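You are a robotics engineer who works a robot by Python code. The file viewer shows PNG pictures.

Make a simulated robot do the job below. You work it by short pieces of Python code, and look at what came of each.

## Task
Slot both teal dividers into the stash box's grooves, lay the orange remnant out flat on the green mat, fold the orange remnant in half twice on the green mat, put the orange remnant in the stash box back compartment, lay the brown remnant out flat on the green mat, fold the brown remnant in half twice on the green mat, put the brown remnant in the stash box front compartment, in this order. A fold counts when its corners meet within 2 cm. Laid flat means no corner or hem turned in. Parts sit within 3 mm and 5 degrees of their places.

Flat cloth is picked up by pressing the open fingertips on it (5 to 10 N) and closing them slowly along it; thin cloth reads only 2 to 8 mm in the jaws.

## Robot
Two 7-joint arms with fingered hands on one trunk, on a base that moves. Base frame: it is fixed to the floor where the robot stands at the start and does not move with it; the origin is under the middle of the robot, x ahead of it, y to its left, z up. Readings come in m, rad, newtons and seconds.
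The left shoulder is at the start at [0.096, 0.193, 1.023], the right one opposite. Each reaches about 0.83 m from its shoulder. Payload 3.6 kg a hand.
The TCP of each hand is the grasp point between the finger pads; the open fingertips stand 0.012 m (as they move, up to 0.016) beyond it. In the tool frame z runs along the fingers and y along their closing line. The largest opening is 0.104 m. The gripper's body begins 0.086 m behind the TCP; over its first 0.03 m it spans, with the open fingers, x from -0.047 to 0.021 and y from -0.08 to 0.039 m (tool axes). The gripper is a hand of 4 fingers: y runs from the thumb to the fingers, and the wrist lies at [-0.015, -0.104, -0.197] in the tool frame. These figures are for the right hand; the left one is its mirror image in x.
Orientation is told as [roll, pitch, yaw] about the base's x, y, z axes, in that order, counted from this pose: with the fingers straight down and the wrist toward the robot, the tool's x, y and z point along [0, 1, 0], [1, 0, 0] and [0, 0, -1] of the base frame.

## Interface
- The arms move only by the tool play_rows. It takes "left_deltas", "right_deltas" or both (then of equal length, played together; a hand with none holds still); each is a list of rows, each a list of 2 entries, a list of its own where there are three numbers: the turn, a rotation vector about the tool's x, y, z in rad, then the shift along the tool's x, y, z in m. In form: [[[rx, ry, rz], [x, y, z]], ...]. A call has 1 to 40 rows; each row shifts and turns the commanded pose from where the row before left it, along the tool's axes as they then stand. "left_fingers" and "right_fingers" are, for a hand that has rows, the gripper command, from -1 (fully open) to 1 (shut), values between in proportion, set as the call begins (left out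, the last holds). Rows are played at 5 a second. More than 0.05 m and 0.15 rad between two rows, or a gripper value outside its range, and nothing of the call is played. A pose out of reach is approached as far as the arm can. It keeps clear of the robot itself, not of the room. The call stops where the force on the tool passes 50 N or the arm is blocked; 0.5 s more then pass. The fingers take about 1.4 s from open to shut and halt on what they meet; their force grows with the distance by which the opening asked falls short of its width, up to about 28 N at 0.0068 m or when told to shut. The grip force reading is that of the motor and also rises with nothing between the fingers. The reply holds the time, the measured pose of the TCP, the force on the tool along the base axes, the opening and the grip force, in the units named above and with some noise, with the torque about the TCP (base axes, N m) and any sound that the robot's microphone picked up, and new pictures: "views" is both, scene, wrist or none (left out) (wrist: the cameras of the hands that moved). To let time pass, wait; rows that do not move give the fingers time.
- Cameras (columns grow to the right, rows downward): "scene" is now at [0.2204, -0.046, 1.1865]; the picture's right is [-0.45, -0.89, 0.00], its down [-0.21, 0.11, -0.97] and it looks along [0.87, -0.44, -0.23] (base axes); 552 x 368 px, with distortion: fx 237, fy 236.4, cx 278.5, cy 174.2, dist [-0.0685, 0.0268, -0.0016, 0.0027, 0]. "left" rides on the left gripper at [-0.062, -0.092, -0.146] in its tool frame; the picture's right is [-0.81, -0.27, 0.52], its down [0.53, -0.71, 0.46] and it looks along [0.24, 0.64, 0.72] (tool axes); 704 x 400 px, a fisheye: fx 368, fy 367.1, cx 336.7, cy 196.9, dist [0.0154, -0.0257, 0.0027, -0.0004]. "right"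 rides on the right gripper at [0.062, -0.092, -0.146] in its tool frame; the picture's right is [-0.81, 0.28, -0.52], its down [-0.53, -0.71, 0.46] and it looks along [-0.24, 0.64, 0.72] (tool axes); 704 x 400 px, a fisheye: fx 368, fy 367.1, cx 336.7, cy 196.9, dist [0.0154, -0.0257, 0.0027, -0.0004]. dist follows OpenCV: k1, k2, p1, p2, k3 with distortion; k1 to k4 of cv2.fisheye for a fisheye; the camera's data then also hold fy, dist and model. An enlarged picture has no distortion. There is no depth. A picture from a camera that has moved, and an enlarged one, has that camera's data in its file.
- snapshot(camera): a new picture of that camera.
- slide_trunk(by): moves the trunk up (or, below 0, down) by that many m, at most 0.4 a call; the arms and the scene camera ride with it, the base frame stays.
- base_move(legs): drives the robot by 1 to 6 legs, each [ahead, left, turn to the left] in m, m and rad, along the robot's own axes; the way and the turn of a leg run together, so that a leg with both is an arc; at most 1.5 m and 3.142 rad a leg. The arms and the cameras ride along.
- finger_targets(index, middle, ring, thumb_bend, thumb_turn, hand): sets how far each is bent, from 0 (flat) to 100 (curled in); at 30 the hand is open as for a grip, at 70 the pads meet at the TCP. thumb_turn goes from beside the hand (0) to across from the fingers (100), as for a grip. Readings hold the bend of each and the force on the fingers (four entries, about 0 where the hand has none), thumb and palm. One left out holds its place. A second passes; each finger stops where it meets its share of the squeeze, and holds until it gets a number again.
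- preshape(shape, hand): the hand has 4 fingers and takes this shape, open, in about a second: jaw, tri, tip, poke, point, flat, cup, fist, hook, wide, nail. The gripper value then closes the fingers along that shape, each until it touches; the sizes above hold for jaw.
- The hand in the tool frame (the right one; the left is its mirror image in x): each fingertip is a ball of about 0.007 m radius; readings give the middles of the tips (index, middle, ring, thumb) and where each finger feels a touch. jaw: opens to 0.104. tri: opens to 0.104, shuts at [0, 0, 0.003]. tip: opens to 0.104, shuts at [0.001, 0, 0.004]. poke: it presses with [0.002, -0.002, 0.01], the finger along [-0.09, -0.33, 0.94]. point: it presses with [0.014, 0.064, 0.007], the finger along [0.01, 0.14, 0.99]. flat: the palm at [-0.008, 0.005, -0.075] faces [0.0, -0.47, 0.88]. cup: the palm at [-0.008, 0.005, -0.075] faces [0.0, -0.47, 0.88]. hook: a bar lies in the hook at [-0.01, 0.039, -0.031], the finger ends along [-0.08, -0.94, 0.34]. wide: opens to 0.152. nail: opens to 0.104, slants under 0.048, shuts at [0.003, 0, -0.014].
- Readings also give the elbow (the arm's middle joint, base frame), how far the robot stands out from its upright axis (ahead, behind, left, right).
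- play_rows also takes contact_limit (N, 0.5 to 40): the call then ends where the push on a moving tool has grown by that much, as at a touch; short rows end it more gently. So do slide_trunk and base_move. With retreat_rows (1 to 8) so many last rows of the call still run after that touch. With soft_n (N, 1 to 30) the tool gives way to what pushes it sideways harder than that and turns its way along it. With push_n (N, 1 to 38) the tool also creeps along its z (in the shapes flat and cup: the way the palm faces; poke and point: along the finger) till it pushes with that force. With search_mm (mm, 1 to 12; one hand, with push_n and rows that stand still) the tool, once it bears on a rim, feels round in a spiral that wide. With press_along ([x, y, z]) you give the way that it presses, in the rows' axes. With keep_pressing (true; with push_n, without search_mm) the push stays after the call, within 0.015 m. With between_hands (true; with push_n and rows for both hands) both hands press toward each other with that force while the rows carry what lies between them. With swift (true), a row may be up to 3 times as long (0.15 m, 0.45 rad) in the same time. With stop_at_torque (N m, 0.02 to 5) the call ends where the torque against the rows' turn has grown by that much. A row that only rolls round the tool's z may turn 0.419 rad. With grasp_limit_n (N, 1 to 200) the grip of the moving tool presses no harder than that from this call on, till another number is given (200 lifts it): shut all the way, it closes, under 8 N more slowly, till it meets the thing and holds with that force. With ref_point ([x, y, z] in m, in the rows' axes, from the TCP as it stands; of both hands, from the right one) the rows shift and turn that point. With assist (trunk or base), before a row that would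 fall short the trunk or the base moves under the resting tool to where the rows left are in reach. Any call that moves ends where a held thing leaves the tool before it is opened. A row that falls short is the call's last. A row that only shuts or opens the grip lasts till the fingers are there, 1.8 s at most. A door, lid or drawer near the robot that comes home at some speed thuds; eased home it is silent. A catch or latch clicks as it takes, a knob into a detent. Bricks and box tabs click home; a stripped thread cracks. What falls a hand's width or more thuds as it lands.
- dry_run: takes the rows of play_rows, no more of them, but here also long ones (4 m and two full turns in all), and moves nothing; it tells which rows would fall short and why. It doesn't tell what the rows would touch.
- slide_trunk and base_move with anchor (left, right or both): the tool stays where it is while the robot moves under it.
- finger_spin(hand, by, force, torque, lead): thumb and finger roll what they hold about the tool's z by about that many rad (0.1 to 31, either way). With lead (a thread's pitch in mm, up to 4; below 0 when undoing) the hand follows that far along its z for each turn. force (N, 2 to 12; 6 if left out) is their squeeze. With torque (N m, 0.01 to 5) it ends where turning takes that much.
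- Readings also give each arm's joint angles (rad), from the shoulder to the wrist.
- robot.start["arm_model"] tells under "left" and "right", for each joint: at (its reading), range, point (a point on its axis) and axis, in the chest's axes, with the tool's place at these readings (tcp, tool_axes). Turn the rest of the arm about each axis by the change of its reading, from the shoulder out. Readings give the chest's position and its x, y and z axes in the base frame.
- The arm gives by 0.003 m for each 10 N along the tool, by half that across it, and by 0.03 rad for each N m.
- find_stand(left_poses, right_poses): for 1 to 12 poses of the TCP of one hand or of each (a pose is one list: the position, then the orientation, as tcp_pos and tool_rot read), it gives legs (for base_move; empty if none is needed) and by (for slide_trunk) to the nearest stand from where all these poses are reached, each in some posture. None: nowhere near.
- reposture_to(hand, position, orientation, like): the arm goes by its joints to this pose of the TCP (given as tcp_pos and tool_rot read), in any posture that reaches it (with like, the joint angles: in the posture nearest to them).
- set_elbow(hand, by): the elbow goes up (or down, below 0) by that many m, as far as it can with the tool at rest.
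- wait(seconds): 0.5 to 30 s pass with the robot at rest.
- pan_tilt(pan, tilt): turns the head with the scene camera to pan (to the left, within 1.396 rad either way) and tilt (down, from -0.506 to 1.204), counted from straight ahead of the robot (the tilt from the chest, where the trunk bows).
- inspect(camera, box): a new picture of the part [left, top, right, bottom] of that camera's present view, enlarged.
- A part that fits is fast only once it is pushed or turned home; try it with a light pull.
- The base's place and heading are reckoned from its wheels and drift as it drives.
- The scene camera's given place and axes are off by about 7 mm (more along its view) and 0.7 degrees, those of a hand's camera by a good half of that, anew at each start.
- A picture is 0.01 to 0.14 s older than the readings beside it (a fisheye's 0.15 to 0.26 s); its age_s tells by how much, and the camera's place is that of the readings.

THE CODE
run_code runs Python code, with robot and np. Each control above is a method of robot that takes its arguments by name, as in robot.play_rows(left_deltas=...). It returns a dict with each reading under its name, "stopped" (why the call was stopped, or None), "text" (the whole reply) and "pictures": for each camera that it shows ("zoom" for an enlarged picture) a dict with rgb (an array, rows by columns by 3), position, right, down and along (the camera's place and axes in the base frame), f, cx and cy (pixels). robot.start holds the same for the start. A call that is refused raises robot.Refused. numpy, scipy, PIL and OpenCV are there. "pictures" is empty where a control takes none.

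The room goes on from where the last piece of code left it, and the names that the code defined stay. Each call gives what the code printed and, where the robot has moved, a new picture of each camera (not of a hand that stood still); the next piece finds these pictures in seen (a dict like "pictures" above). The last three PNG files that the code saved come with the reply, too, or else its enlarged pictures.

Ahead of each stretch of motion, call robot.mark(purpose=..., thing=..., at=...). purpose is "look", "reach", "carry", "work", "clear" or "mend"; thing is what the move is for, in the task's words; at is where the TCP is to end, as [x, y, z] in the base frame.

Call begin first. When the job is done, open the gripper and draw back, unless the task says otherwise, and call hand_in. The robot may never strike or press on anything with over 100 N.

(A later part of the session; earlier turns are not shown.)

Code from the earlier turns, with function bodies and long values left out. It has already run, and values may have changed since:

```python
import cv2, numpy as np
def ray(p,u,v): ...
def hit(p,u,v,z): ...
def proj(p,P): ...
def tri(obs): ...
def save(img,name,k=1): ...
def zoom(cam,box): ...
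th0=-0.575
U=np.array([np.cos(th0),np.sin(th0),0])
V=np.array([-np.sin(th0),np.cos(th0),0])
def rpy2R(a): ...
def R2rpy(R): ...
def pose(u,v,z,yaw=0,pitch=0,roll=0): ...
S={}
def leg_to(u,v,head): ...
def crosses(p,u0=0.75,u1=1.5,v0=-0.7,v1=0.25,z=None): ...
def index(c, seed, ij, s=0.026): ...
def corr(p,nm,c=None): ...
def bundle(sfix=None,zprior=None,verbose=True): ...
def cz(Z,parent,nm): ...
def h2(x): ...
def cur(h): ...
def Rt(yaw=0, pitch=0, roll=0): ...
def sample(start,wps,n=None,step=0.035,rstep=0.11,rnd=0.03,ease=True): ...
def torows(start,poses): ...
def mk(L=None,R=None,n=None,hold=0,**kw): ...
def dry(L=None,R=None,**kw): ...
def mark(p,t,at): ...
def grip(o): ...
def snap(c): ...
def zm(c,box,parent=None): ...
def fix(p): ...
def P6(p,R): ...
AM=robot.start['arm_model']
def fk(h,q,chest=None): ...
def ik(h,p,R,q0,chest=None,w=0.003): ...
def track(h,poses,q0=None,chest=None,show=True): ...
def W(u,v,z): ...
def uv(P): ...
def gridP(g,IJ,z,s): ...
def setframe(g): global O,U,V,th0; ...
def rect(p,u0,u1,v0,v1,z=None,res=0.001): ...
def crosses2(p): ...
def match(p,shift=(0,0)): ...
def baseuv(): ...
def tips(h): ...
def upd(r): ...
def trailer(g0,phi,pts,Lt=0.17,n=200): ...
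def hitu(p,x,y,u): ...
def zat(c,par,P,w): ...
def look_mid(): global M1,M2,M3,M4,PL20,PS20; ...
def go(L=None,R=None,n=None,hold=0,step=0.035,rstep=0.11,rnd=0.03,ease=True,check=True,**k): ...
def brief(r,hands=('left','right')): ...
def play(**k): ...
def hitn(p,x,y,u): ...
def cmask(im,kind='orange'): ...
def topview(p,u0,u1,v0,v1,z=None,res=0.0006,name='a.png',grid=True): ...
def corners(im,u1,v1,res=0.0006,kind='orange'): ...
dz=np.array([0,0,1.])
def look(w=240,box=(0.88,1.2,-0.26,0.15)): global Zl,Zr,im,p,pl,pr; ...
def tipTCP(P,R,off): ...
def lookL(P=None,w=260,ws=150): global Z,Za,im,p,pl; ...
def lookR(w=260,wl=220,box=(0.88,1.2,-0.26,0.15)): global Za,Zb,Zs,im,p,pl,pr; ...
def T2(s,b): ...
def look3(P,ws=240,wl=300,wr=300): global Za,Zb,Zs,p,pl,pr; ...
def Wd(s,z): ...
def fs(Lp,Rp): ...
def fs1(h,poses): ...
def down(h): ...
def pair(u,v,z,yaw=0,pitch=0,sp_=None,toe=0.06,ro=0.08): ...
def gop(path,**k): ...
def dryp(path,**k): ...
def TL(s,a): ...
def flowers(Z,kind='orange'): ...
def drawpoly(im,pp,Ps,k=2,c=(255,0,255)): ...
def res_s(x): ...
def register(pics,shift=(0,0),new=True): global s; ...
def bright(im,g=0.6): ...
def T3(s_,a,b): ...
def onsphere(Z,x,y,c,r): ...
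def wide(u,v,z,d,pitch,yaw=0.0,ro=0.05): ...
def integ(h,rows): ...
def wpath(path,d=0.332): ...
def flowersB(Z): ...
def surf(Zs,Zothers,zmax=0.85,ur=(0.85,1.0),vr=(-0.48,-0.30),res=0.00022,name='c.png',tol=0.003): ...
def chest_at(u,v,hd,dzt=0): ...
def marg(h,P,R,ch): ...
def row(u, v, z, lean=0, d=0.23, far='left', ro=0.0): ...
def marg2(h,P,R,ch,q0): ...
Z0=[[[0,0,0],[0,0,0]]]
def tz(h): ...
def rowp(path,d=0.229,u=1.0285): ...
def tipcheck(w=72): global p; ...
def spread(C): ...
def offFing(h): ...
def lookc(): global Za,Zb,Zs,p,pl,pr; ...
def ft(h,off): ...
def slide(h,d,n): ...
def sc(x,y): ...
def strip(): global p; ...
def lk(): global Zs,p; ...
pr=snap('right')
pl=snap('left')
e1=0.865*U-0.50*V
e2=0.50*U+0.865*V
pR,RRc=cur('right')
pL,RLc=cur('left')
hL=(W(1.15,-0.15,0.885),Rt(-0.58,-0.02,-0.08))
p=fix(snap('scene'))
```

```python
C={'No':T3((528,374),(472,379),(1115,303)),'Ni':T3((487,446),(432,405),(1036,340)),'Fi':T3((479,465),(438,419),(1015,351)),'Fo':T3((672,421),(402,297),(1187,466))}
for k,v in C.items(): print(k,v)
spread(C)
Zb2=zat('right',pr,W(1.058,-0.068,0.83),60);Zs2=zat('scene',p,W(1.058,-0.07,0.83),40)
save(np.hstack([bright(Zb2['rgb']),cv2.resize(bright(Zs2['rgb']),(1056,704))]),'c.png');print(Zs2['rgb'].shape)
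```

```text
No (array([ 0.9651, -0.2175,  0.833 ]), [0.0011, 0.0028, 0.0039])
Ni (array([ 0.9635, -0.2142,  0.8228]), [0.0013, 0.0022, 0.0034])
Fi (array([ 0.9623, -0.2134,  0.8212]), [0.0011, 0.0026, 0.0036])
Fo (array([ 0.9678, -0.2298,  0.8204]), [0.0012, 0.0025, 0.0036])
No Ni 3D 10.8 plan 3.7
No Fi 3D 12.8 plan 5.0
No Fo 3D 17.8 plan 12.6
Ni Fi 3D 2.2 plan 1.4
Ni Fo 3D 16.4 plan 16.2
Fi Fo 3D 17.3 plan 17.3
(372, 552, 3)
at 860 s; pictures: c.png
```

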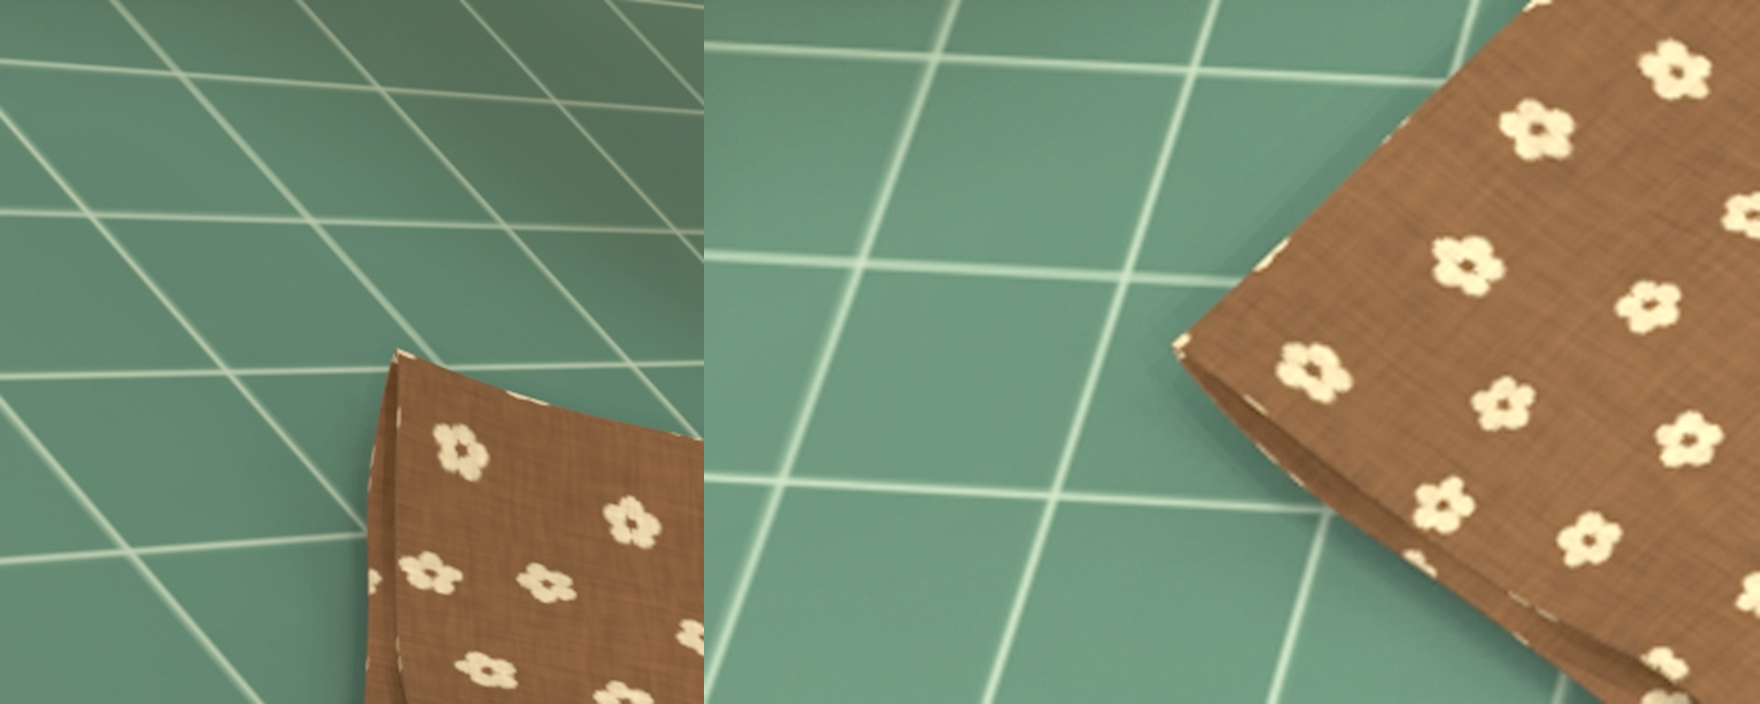

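```python
X,e=tri([(Zs2,*sc(1176,349)),(Zb2,397,349)]);print('top crease end',uv(X),e)
iml=rect(pl,1.02,1.22,-0.33,-0.09,0.834,0.0003);ims_=rect(zat('scene',p,W(1.12,-0.21,0.834),170),1.02,1.22,-0.33,-0.09,0.834,0.0003)
for o in (iml,ims_):
    for a in np.arange(1.04,1.22,0.02): y=int((1.22-a)/0.0003);cv2.line(o,(0,y),(12,y),(255,255,255),1);cv2.putText(o,'%.2f'%a,(14,y+4),0,0.4,(255,255,255),1)
    for b in np.arange(-0.32,-0.09,0.02): x=int((-0.09-b)/0.0003);cv2.line(o,(x,0),(x,12),(255,255,255),1);cv2.putText(o,'%.2f'%b,(x-16,24),0,0.4,(255,255,255),1)
save(np.hstack([bright(iml),ims_]),'a.png')
print(S['trunk travel left (down, up)'])
sp=0.134
qL=np.array([1.14,0.89,-1.0,2.16,0.5,-1.29,1.08]);qR=np.array([1.57,0.49,-1.53,2.0,0.47,-1.44,1.51])
for bs in ((0.44,0.13,0.1,0),(0.47,0.13,0.1,0),(0.47,0.16,0.0,0),(0.47,0.10,0.2,0),(0.47,0.13,0.1,0.04)):
    ch=chest_at(*bs);out=[]
    for u,z in ((1.06,1.0),(0.895,0.855)):
        a,b=pair(u,0.30,z,0,0)
        for h,(P_,R_),q0 in (('left',a,qL),('right',b,qR)):
            q,e,el=ik(h,P_,R_,q0,ch);rg=np.array(AM[h]['range']);m=np.minimum(q-rg[:,0],rg[:,1]-q)
            out.append('%s e%.3f m%.2f(j%d)'%(h[0],e,m.min(),m.argmin()+1)+(' el '+str(el.round(2)) if h=='left' else ''))
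    print(bs,*out)
```

```text
top crease end [ 1.0614 -0.0622  0.8287] [0.0019, 0.0019]
[-0.406, 0.13]
(0.44, 0.13, 0.1, 0) l e0.000 m0.61(j6) el [0.72 0.52 1.09] r e0.000 m0.54(j6) l e0.000 m0.36(j4) el [0.58 0.6  1.05] r e0.000 m0.38(j6)
(0.47, 0.13, 0.1, 0) l e0.000 m0.58(j6) el [0.73 0.54 1.08] r e0.000 m0.47(j6) l e0.000 m0.25(j4) el [0.59 0.61 1.06] r e0.000 m0.30(j6)
(0.47, 0.16, 0.0, 0) l e0.000 m0.56(j6) el [0.75 0.57 1.08] r e0.000 m0.51(j6) l e0.000 m0.17(j4) el [0.62 0.64 1.07] r e0.000 m0.35(j6)
(0.47, 0.1, 0.2, 0) l e0.000 m0.61(j6) el [0.71 0.51 1.08] r e0.000 m0.43(j6) l e0.000 m0.35(j4) el [0.56 0.58 1.05] r e0.000 m0.26(j6)
(0.47, 0.13, 0.1, 0.04) l e0.000 m0.67(j6) el [0.72 0.54 1.11] r e0.000 m0.53(j6) l e0.000 m0.32(j4) el [0.59 0.61 1.09] r e0.000 m0.38(j6)
at 860 s; pictures: a.png
```

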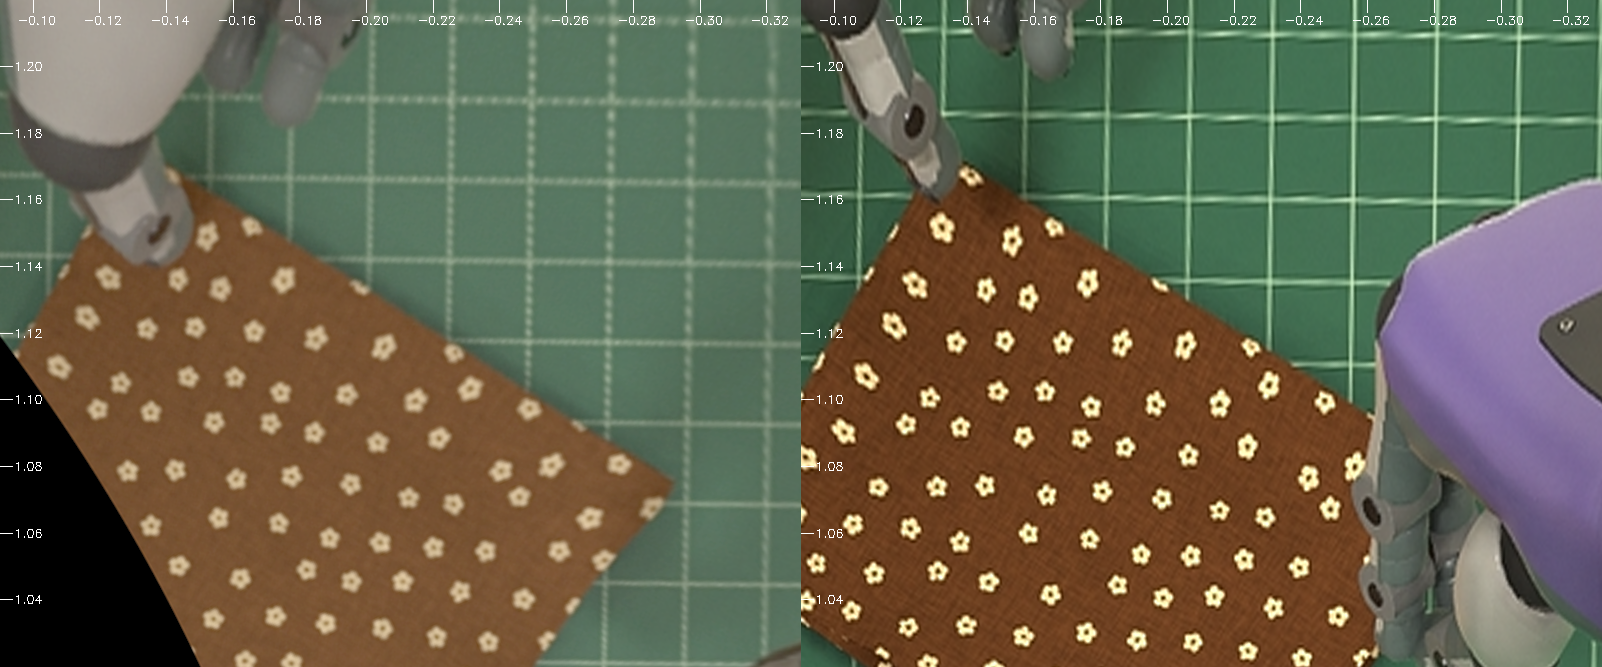

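```python
psi=-0.558;e1=np.cos(psi)*U+np.sin(psi)*V;e2=-np.sin(psi)*U+np.cos(psi)*V
cc=np.array([1.1245,-0.2115])-0.0065*np.array([np.cos(psi),np.sin(psi)])
a1,b1=pair(*cc,0.868,psi,-0.015);a2,b2=pair(*cc,0.848,psi,-0.015)
mark('reach','brown remnant',a2[0])
r=go(L=[a1,a2],R=[(W(1.05,-0.28,0.88),Rt(-0.05,0.05,0.06)),b1,b2],rnd=0.01,right_fingers=grip(0.028),hold=1);tips('left');tips('right')
pl=snap('left');Za=zat('left',pl,cur('right')[0]-0.012*dz,170);pr=snap('right');Zb=zat('right',pr,cur('left')[0]-0.012*dz,170);save(np.hstack([bright(Za['rgb']),bright(Zb['rgb'])]),'a.png')
```

```text
t 863.2 stopped None
left [ 1.1551 -0.1503  0.8478] F [0.4, -0.3, -0.2] open 0.0267 gf 0.2 ff [0.0, 0.1, 0.0, 0.0, 0.0, 0.0] elb [0.86 0.1  1.02] q [ 1.43  0.58 -1.    1.47  1.05 -1.06  0.12]
right [ 1.0836 -0.2658  0.849 ] F [-0.1, 0.0, -0.4] open 0.0275 gf 0.0 ff [0.0, 0.0, 0.1, 0.1, 0.0, 0.0] elb [ 0.91 -0.52  1.07] q [ 1.7   0.38 -1.56  1.78  0.6  -1.66  1.92]
>> ['stops so far: 1, the hardest at 62 N']
tips uv [[1.1668, -0.1701, 0.8442], [1.1763, -0.1559, 0.8428], [1.1675, -0.1224, 0.9016], [1.1373, -0.1373, 0.8459]]
tips uv [[1.107, -0.2677, 0.8448], [1.0979, -0.2841, 0.8436], [1.0639, -0.2886, 0.9014], [1.0641, -0.2557, 0.8461]]
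at 863 s; pictures: scene, right, left, a.png
```

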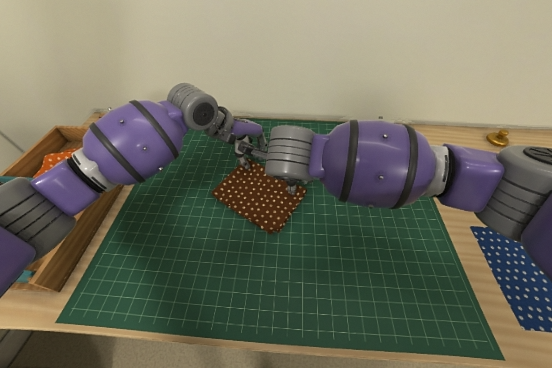

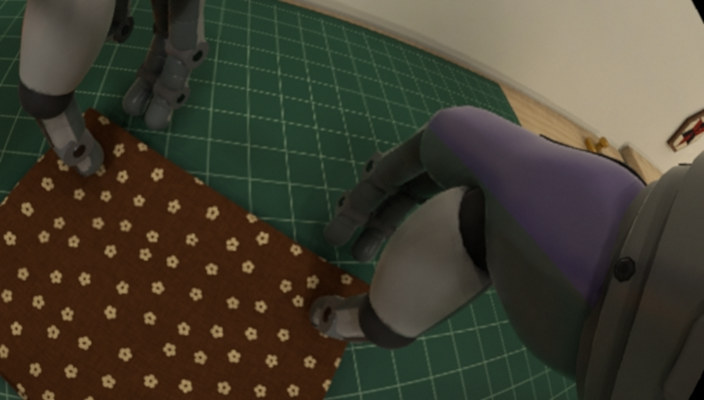

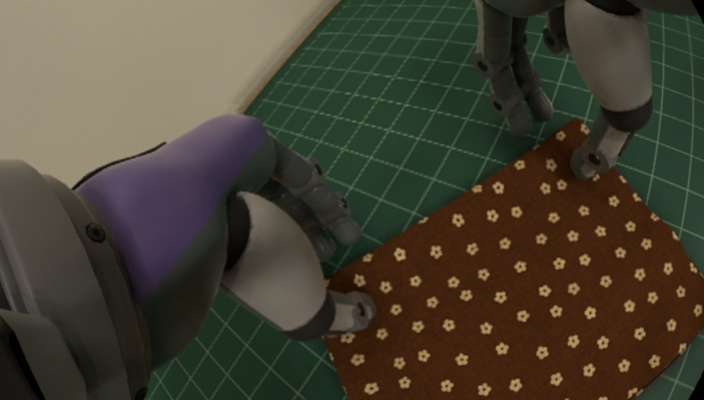

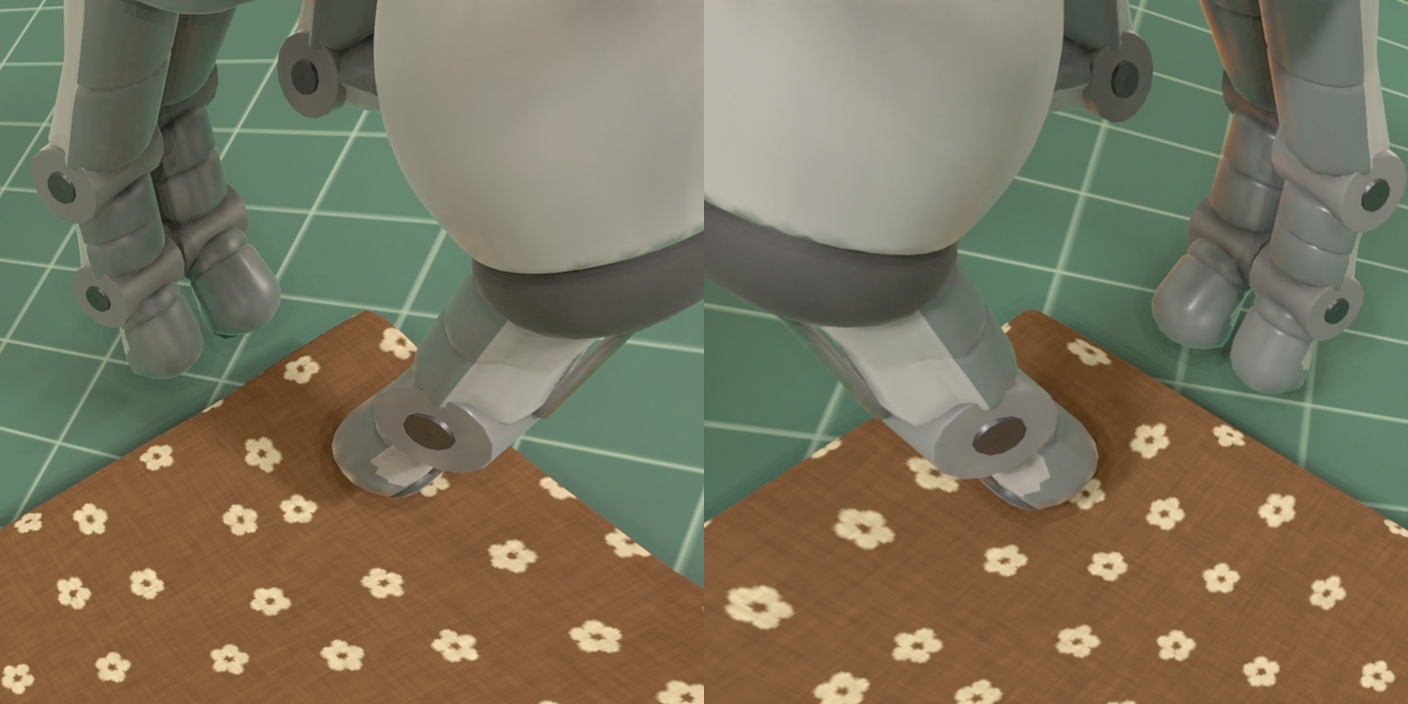

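```python
a3,b3=pair(*cc,0.834,psi,-0.015)
mark('work','brown remnant',a3[0])
r=go(L=[a3],R=[b3],n=5,contact_limit=3)
r=play(left_deltas=Z0*5,right_deltas=Z0*5,push_n=4);tips('left');tips('right')
r=play(left_deltas=Z0*12,right_deltas=Z0*12,push_n=4,left_fingers=1,right_fingers=1,grasp_limit_n=8);tips('left');tips('right')
pl=snap('left');Za=zat('left',pl,cur('right')[0],170);pr=snap('right');Zb=zat('right',pr,cur('left')[0],170);save(np.hstack([bright(Za['rgb']),bright(Zb['rgb'])]),'a.png')
p=fix(snap('scene'));Zs=zat('scene',p,W(1.02,-0.19,0.83),130);save(Zs['rgb'],'b.png',2)
```

```text
t 864.6 stopped None
left [ 1.1535 -0.1518  0.8339] F [-0.9, -0.4, 3.0] open 0.0268 gf 0.1 ff [0.1, 0.1, 0.0, 0.1, 0.1, 0.1] elb [0.85 0.1  1.02] q [ 1.41  0.57 -1.    1.45  1.04 -1.03  0.09]
right [ 1.0831 -0.2638  0.8341] F [0.3, 0.0, 1.9] open 0.0276 gf 0.1 ff [0.1, 0.0, 0.0, 0.0, 0.0, 0.1] elb [ 0.9  -0.52  1.06] q [ 1.68  0.37 -1.57  1.75  0.57 -1.64  1.92]
>> ['stops so far: 1, the hardest at 62 N']
t 866.1 stopped None
left [ 1.1531 -0.1515  0.8326] F [0.1, -0.4, 3.8] open 0.0297 gf 0.1 ff [0.1, 0.0, 0.0, 0.0, 0.0, 0.0] elb [0.85 0.1  1.02] q [ 1.41  0.57 -1.    1.45  1.04 -1.03  0.09]
right [ 1.083  -0.2627  0.8341] F [0.8, -0.4, 5.4] open 0.0276 gf 0.0 ff [0.0, 0.0, 0.0, 0.0, 0.0, 0.0] elb [ 0.9  -0.52  1.06] q [ 1.67  0.36 -1.57  1.74  0.58 -1.65  1.92]
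>> ['stops so far: 1, the hardest at 62 N']
tips uv [[1.1647, -0.1714, 0.8291], [1.1744, -0.1573, 0.8278], [1.1653, -0.1237, 0.8865], [1.1355, -0.1383, 0.8305]]
tips uv [[1.1065, -0.2648, 0.83], [1.0972, -0.2811, 0.8288], [1.0631, -0.2851, 0.8865], [1.0637, -0.2524, 0.8311]]
t 869.1 stopped None
left [ 1.1535 -0.1514  0.835 ] F [-0.7, -0.2, 4.2] open 0.0001 gf 7.7 ff [0.0, 0.0, 0.1, 0.1, 0.0, 0.0] elb [0.85 0.1  1.02] q [ 1.41  0.57 -1.    1.45  1.04 -1.03  0.1 ]
right [ 1.085  -0.2638  0.8346] F [1.4, 0.1, 3.4] open 0.0001 gf 7.5 ff [0.0, 0.0, 0.0, 0.0, 0.1, 0.0] elb [ 0.9  -0.52  1.06] q [ 1.68  0.36 -1.57  1.75  0.58 -1.65  1.92]
>> ['stops so far: 1, the hardest at 62 N']
tips uv [[1.1507, -0.1608, 0.8314], [1.1614, -0.147, 0.8293], [1.1676, -0.1255, 0.8995], [1.1439, -0.145, 0.8312]]
tips uv [[1.0925, -0.2571, 0.8315], [1.0836, -0.2722, 0.8292], [1.0669, -0.288, 0.8979], [1.0727, -0.2569, 0.8319]]
at 869 s; pictures: scene, right, left, a.png, b.png
```

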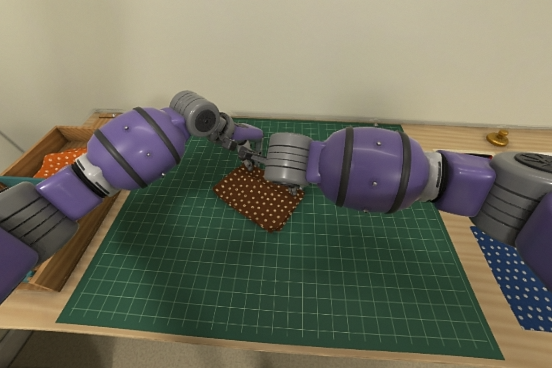

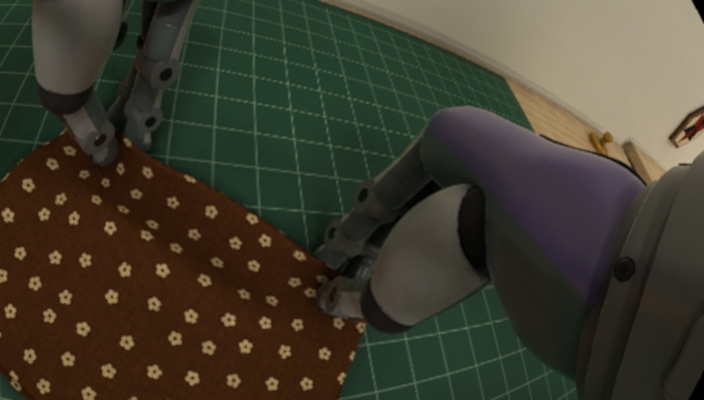

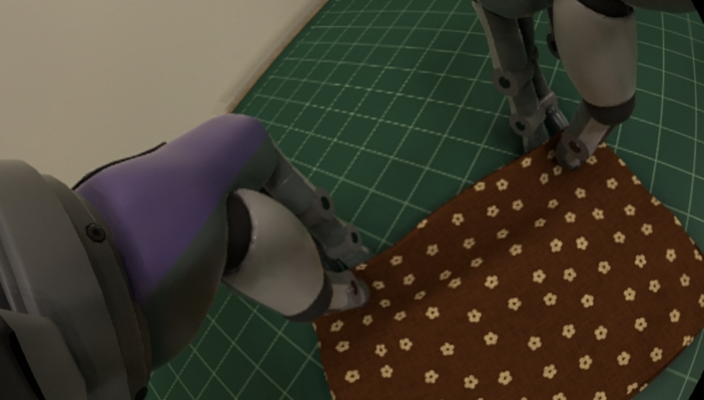

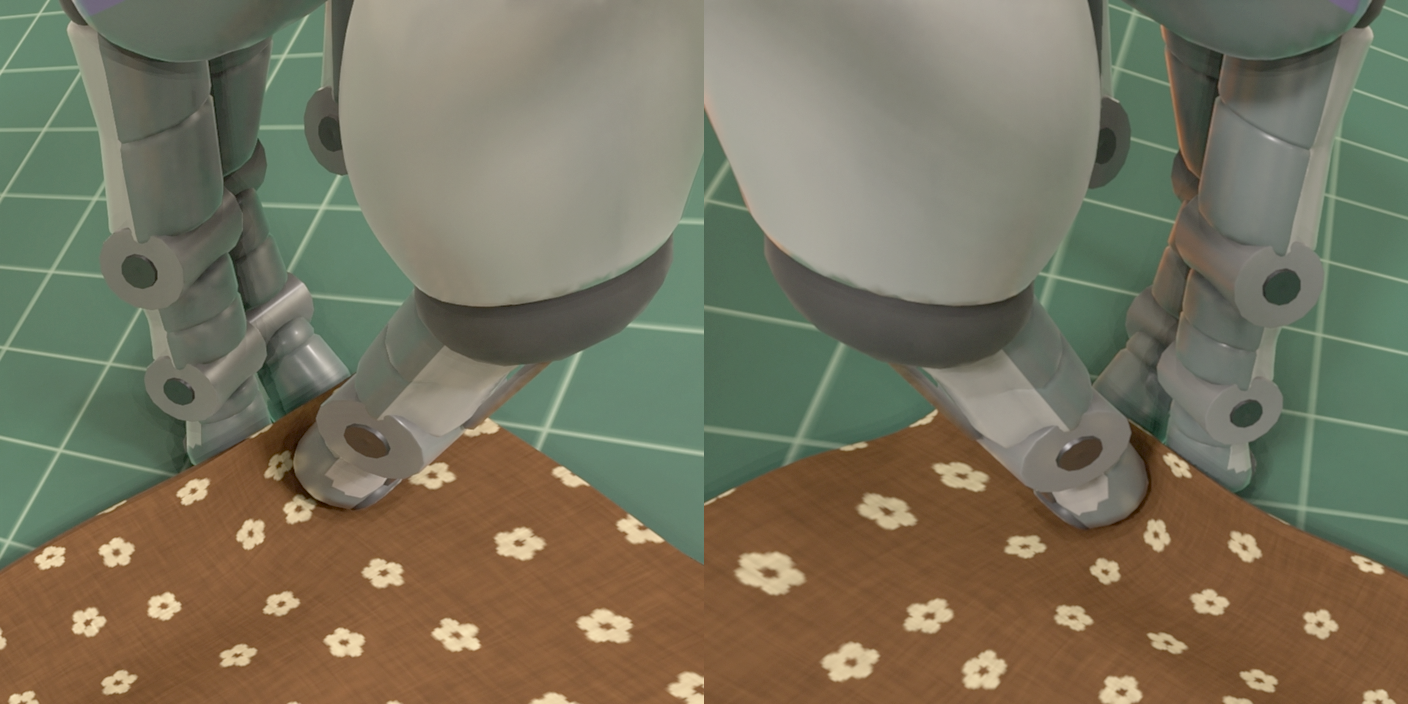

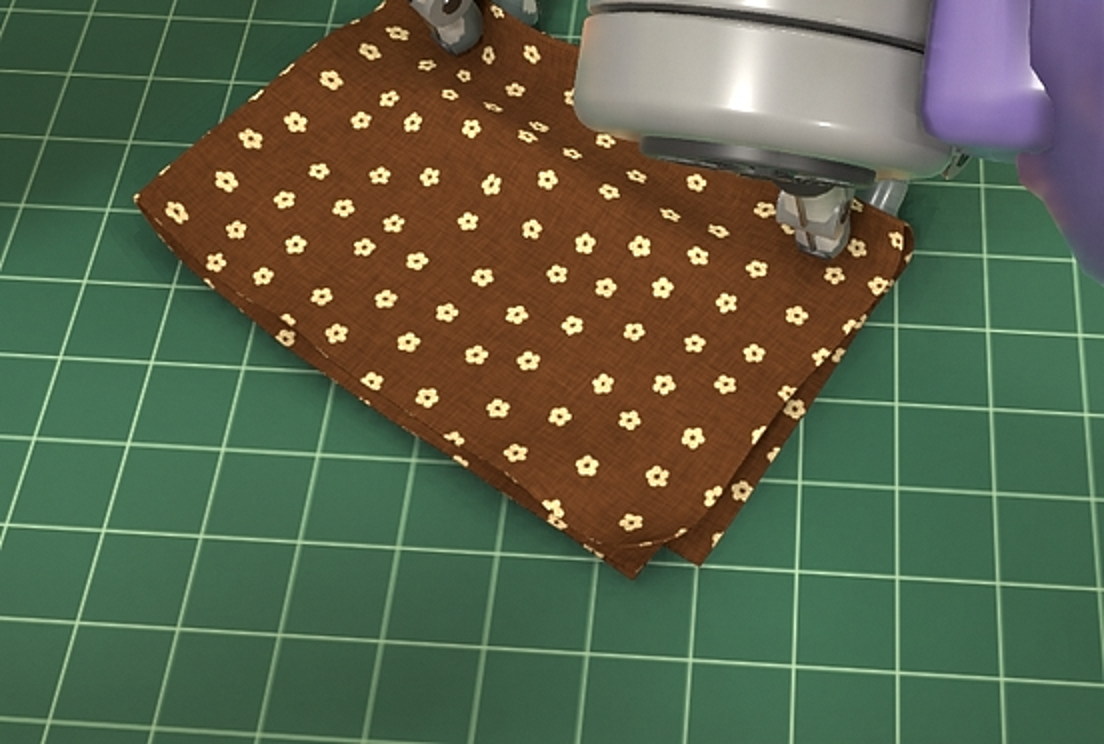

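```python
pL,RLc=cur('left');pR,RRc=cur('right')
mark('carry','brown remnant',W(0.895,0.367,0.855))
r=play(left_deltas=Z0*1,right_deltas=Z0*1,grasp_limit_n=14)
r=go(L=[(pL+0.012*dz,RLc)],R=[(pR+0.012*dz,RRc)],n=4,contact_limit=15)
ee=np.array([np.cos(psi),np.sin(psi)])
if not r['stopped']: r=gop([(*(cc-0.02*ee),0.905,psi,-0.05)],n=6,hold=1)
pl=snap('left');Za=zat('left',pl,cur('right')[0]-0.03*dz,260);pr=snap('right');Zb=zat('right',pr,cur('left')[0]-0.03*dz,260);save(np.hstack([bright(Za['rgb']),bright(Zb['rgb'])]),'a.png')
p=fix(snap('scene'));Zs=zat('scene',p,W(1.03,-0.2,0.85),130);save(Zs['rgb'],'b.png',2)
```

```text
t 869.8 stopped None
left [ 1.1536 -0.1513  0.8351] F [0.4, -0.6, 4.5] open 0.0001 gf 13.8 ff [0.0, 0.1, 0.1, 0.1, 0.1, 0.0] elb [0.85 0.1  1.02] q [ 1.41  0.57 -1.    1.45  1.04 -1.03  0.1 ]
right [ 1.0851 -0.2637  0.835 ] F [1.0, -0.5, 5.0] open 0.0001 gf 13.4 ff [0.1, 0.0, 0.1, 0.0, 0.1, 0.1] elb [ 0.9  -0.52  1.06] q [ 1.68  0.36 -1.57  1.75  0.58 -1.65  1.92]
>> ['stops so far: 1, the hardest at 62 N']
t 871.2 stopped None
left [ 1.1531 -0.1515  0.8465] F [-0.5, -0.4, 0.6] open 0.0001 gf 14.1 ff [0.0, 0.0, 0.1, 0.0, 0.0, 0.0] elb [0.85 0.1  1.02] q [ 1.42  0.58 -1.    1.47  1.04 -1.05  0.11]
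right [ 1.0835 -0.265   0.8443] F [0.3, 1.3, 0.8] open 0.0001 gf 14.4 ff [0.0, 0.0, 0.0, 0.0, 0.0, 0.1] elb [ 0.91 -0.52  1.06] q [ 1.69  0.37 -1.55  1.76  0.59 -1.67  1.92]
>> ['stops so far: 1, the hardest at 62 N']
t 873.0 stopped None
left [ 1.1372 -0.1424  0.9033] F [-1.7, -1.1, -0.1] open 0.0001 gf 13.8 ff [0.0, 0.1, 0.1, 0.1, 0.0, 0.0] elb [0.85 0.12 1.05] q [ 1.5   0.64 -0.95  1.6   1.11 -1.22  0.17]
right [ 1.0682 -0.2545  0.9053] F [2.4, 0.6, -0.1] open 0.0001 gf 13.7 ff [0.1, 0.0, 0.1, 0.0, 0.0, 0.0] elb [ 0.91 -0.52  1.09] q [ 1.77  0.36 -1.46  1.86  0.73 -1.8   1.91]
>> ['stops so far: 1, the hardest at 62 N']
at 875 s; pictures: scene, right, left, a.png, b.png
```

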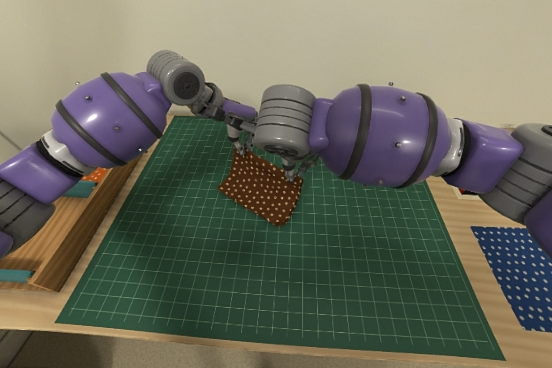

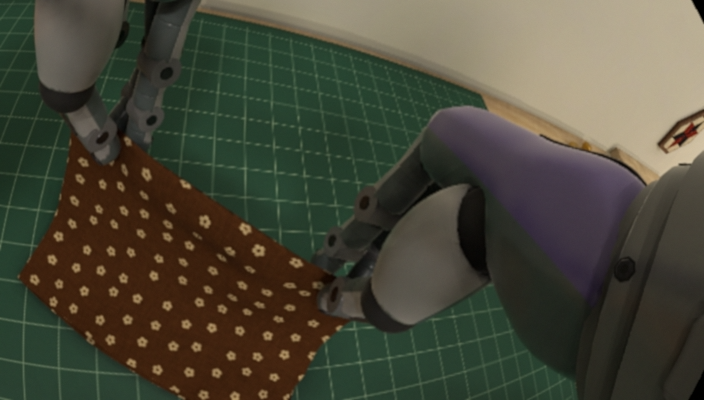

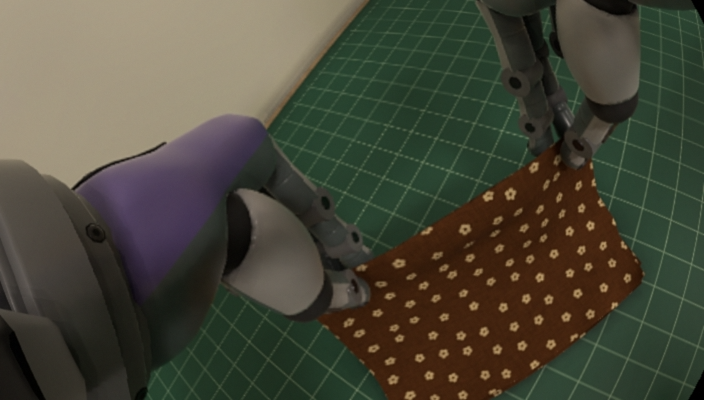

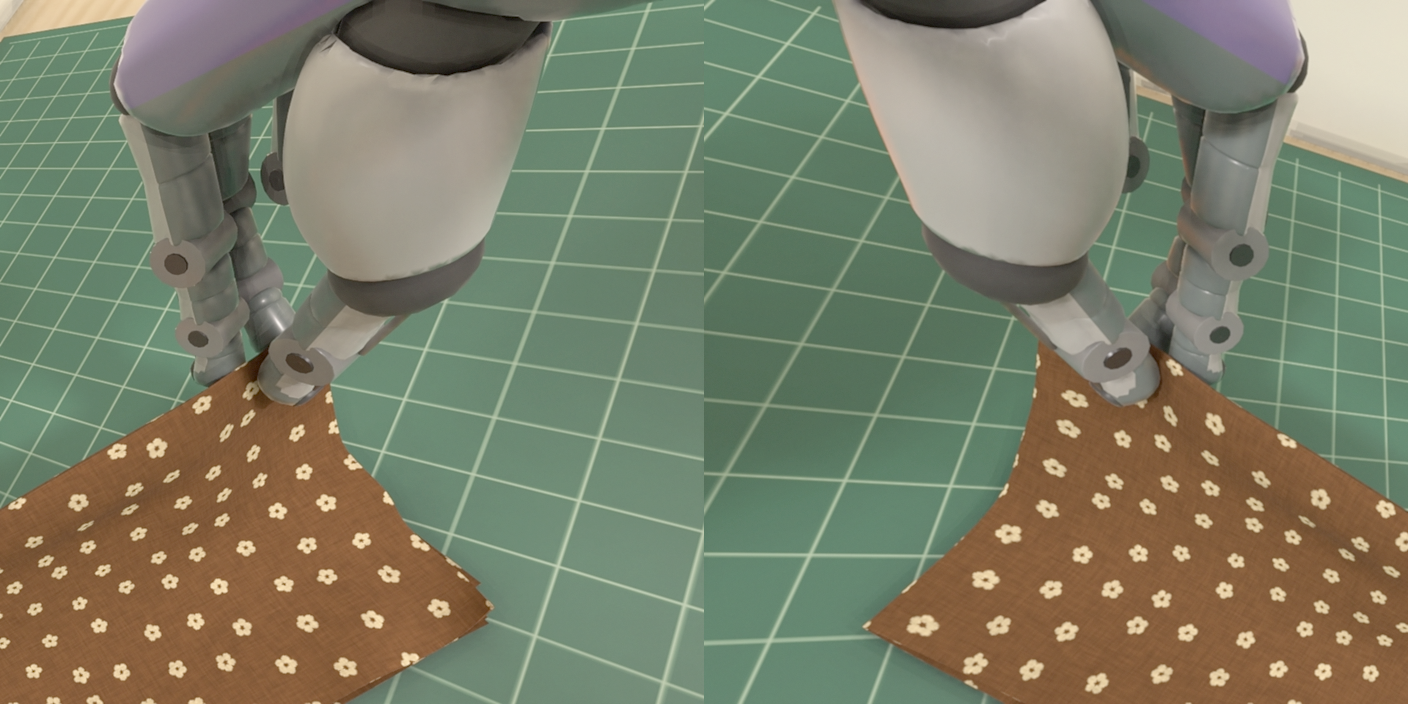

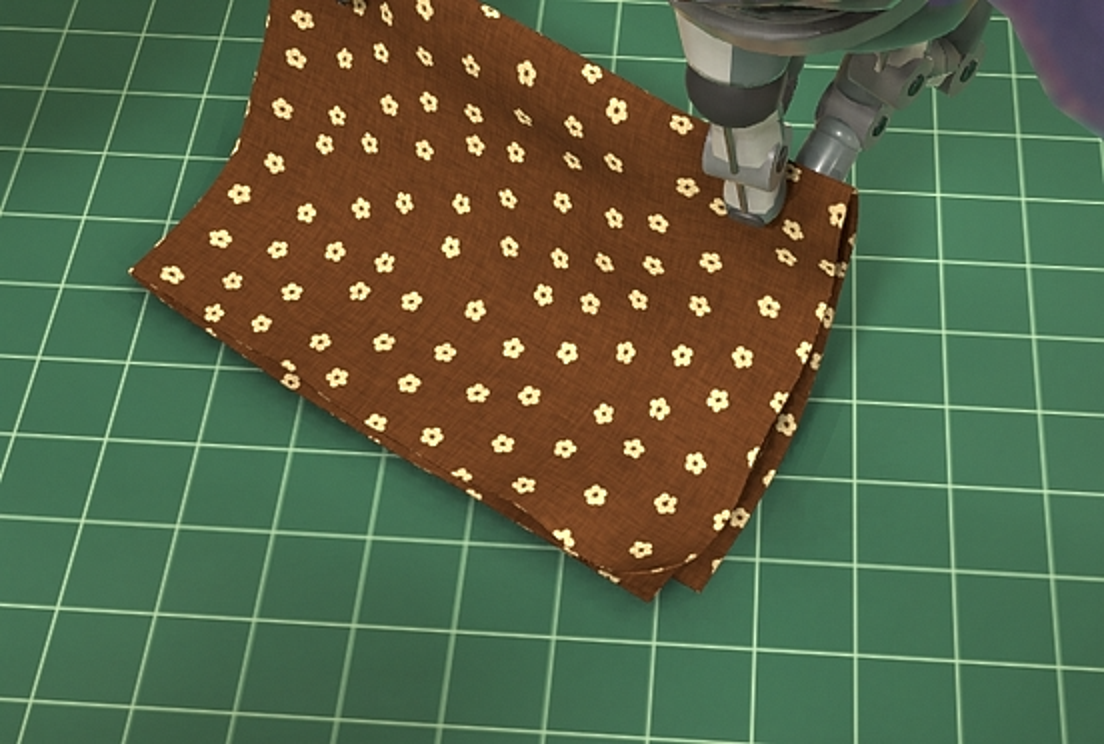

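```python
sp=0.131
mark('carry','brown remnant',W(1.062,0.366,1.045))
r=gop([(*(cc-0.03*ee),0.965,psi,-0.03),(1.125,-0.175,1.015,-0.38,0),(1.172,-0.137,1.045,-0.1,0)],step=0.022,rnd=0.02)
r=upd(robot.base_move(legs=[leg_to(0.452,0.13,th0+0.1)]));brief(r)
p=snap('scene');register([p]);p=fix(p);print(baseuv(),uv(cur('left')[0]),uv(cur('right')[0]))
save(p['rgb'],'s.png',2)
Zs=zat('scene',p,W(1.0,0.30,0.89),230);save(Zs['rgb'],'b.png',2)
```

```text
t 877.5 stopped None
left [ 1.1786 -0.0702  1.0465] F [-1.1, -0.6, -0.4] open 0.0001 gf 14.0 ff [0.1, 0.0, 0.0, 0.0, 0.1, 0.0] elb [0.87 0.13 1.11] q [ 1.74  0.68 -0.87  1.58  1.02 -1.47  0.55]
right [ 1.1651 -0.202   1.0452] F [0.1, 1.7, -1.0] open 0.0001 gf 14.6 ff [0.0, 0.0, 0.1, 0.0, 0.1, 0.0] elb [ 0.93 -0.49  1.19] q [ 2.1   0.25 -1.43  1.45  1.02 -1.44  1.27]
>> ['stops so far: 1, the hardest at 62 N']
t 881.4 stopped None
left [1.0538 0.3625 1.0452] F [-1.2, -1.0, -0.2] open 0.0001 gf 14.0 ff [0.0, 0.1, 0.1, 0.0, 0.0, 0.1] elb [0.73 0.54 1.11] q [ 1.74  0.69 -0.87  1.58  1.02 -1.47  0.55]
right [1.0522 0.2313 1.0458] F [0.5, 1.6, 0.2] open 0.0001 gf 14.2 ff [0.1, 0.0, 0.0, 0.0, 0.0, 0.1] elb [ 0.85 -0.07  1.19] q [ 2.1   0.25 -1.43  1.45  1.02 -1.44  1.27]
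scene 1068 328 seen minus expected mm [-3.2558 -0.8752] [ 0. -0.] [22. 27.]
g [ 1.3524  0.1354 -0.002 ] rms 0.15570602409517503
[0.4514 0.128  0.0911] [1.0558 0.3635 1.0452] [1.0545 0.2322 1.0458]
at 883 s; pictures: scene, right, left, s.png, b.png
```

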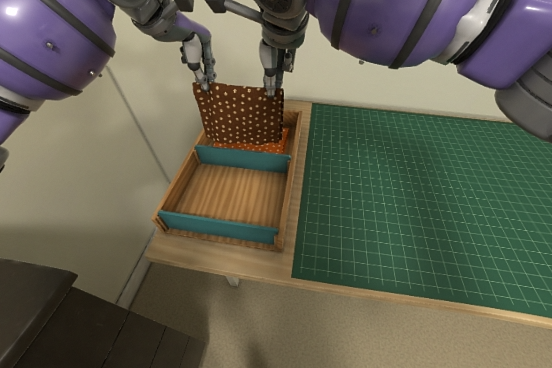

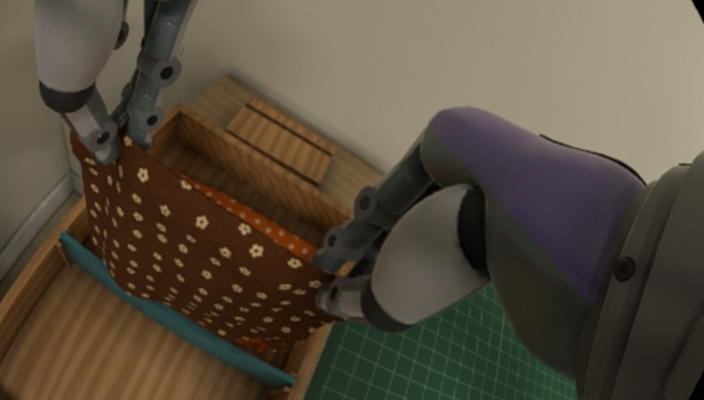

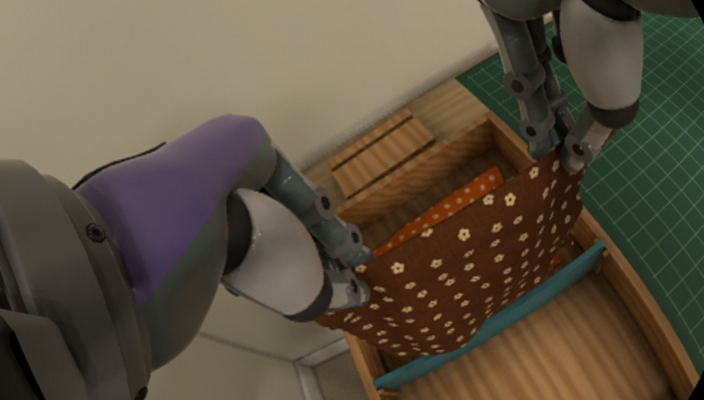

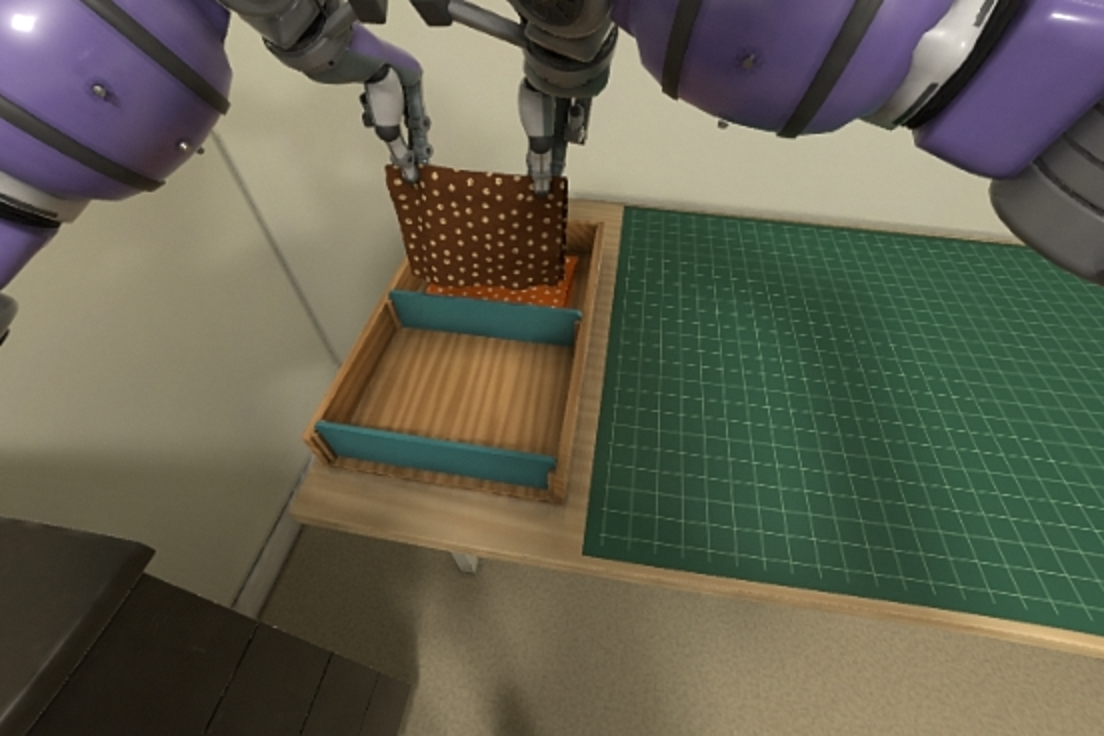

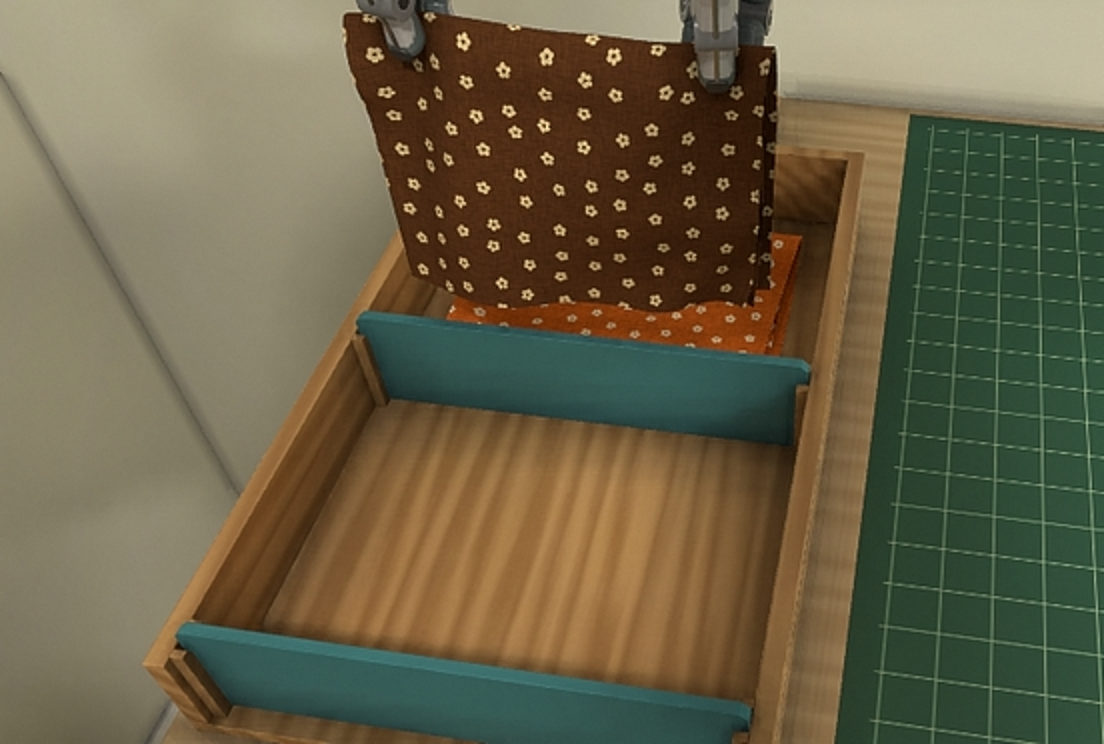

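```python
H=lambda x,y,z: uv(hit(Zs,h2(x),h2(y),z)).round(4)
print('mid divider top',H(368,314,0.888),H(803,364,0.888));print('mid divider foot',H(390,401,0.828),H(790,444,0.828))
print('front divider top',H(192,626,0.888),H(746,707,0.888))
print('left wall foot',H(376,408,0.828),H(263,628,0.828),'right rim inner',H(806,400,0.879),H(752,690,0.879))
pl=snap('left');pr=snap('right');Pm=W(1.05,0.30,0.93)
Za=zat('left',pl,Pm,330);Zb=zat('right',pr,Pm,330);save(np.hstack([bright(Za['rgb']),bright(Zb['rgb'])]),'a.png')
for nm,(x,y) in dict(L=(413,276),mid=(500,309),mid2=(660,312),R=(754,306),Fo=(769,290)).items():
    print(nm,[H(x,y,z).tolist() for z in (0.915,0.925)])
```

```text
mid divider top [1.0315 0.4163 0.888 ] [1.0287 0.185  0.888 ]
mid divider foot [1.025  0.4171 0.828 ] [1.0267 0.1897 0.828 ]
front divider top [0.8381 0.4172 0.888 ] [0.8355 0.1849 0.888 ]
left wall foot [1.0186 0.4229 0.828 ] [0.8736 0.4235 0.828 ] right rim inner [1.0126 0.1813 0.879 ] [0.8481 0.1843 0.879 ]
L [[1.0348, 0.3863, 0.915], [1.0238, 0.3799, 0.925]]
mid [[1.0173, 0.3353, 0.915], [1.0068, 0.3303, 0.925]]
mid2 [[1.027, 0.2568, 0.915], [1.0162, 0.254, 0.925]]
R [[1.0383, 0.2117, 0.915], [1.0272, 0.2101, 0.925]]
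Fo [[1.0513, 0.2059, 0.915], [1.0398, 0.2045, 0.925]]
at 886 s; pictures: a.png
```

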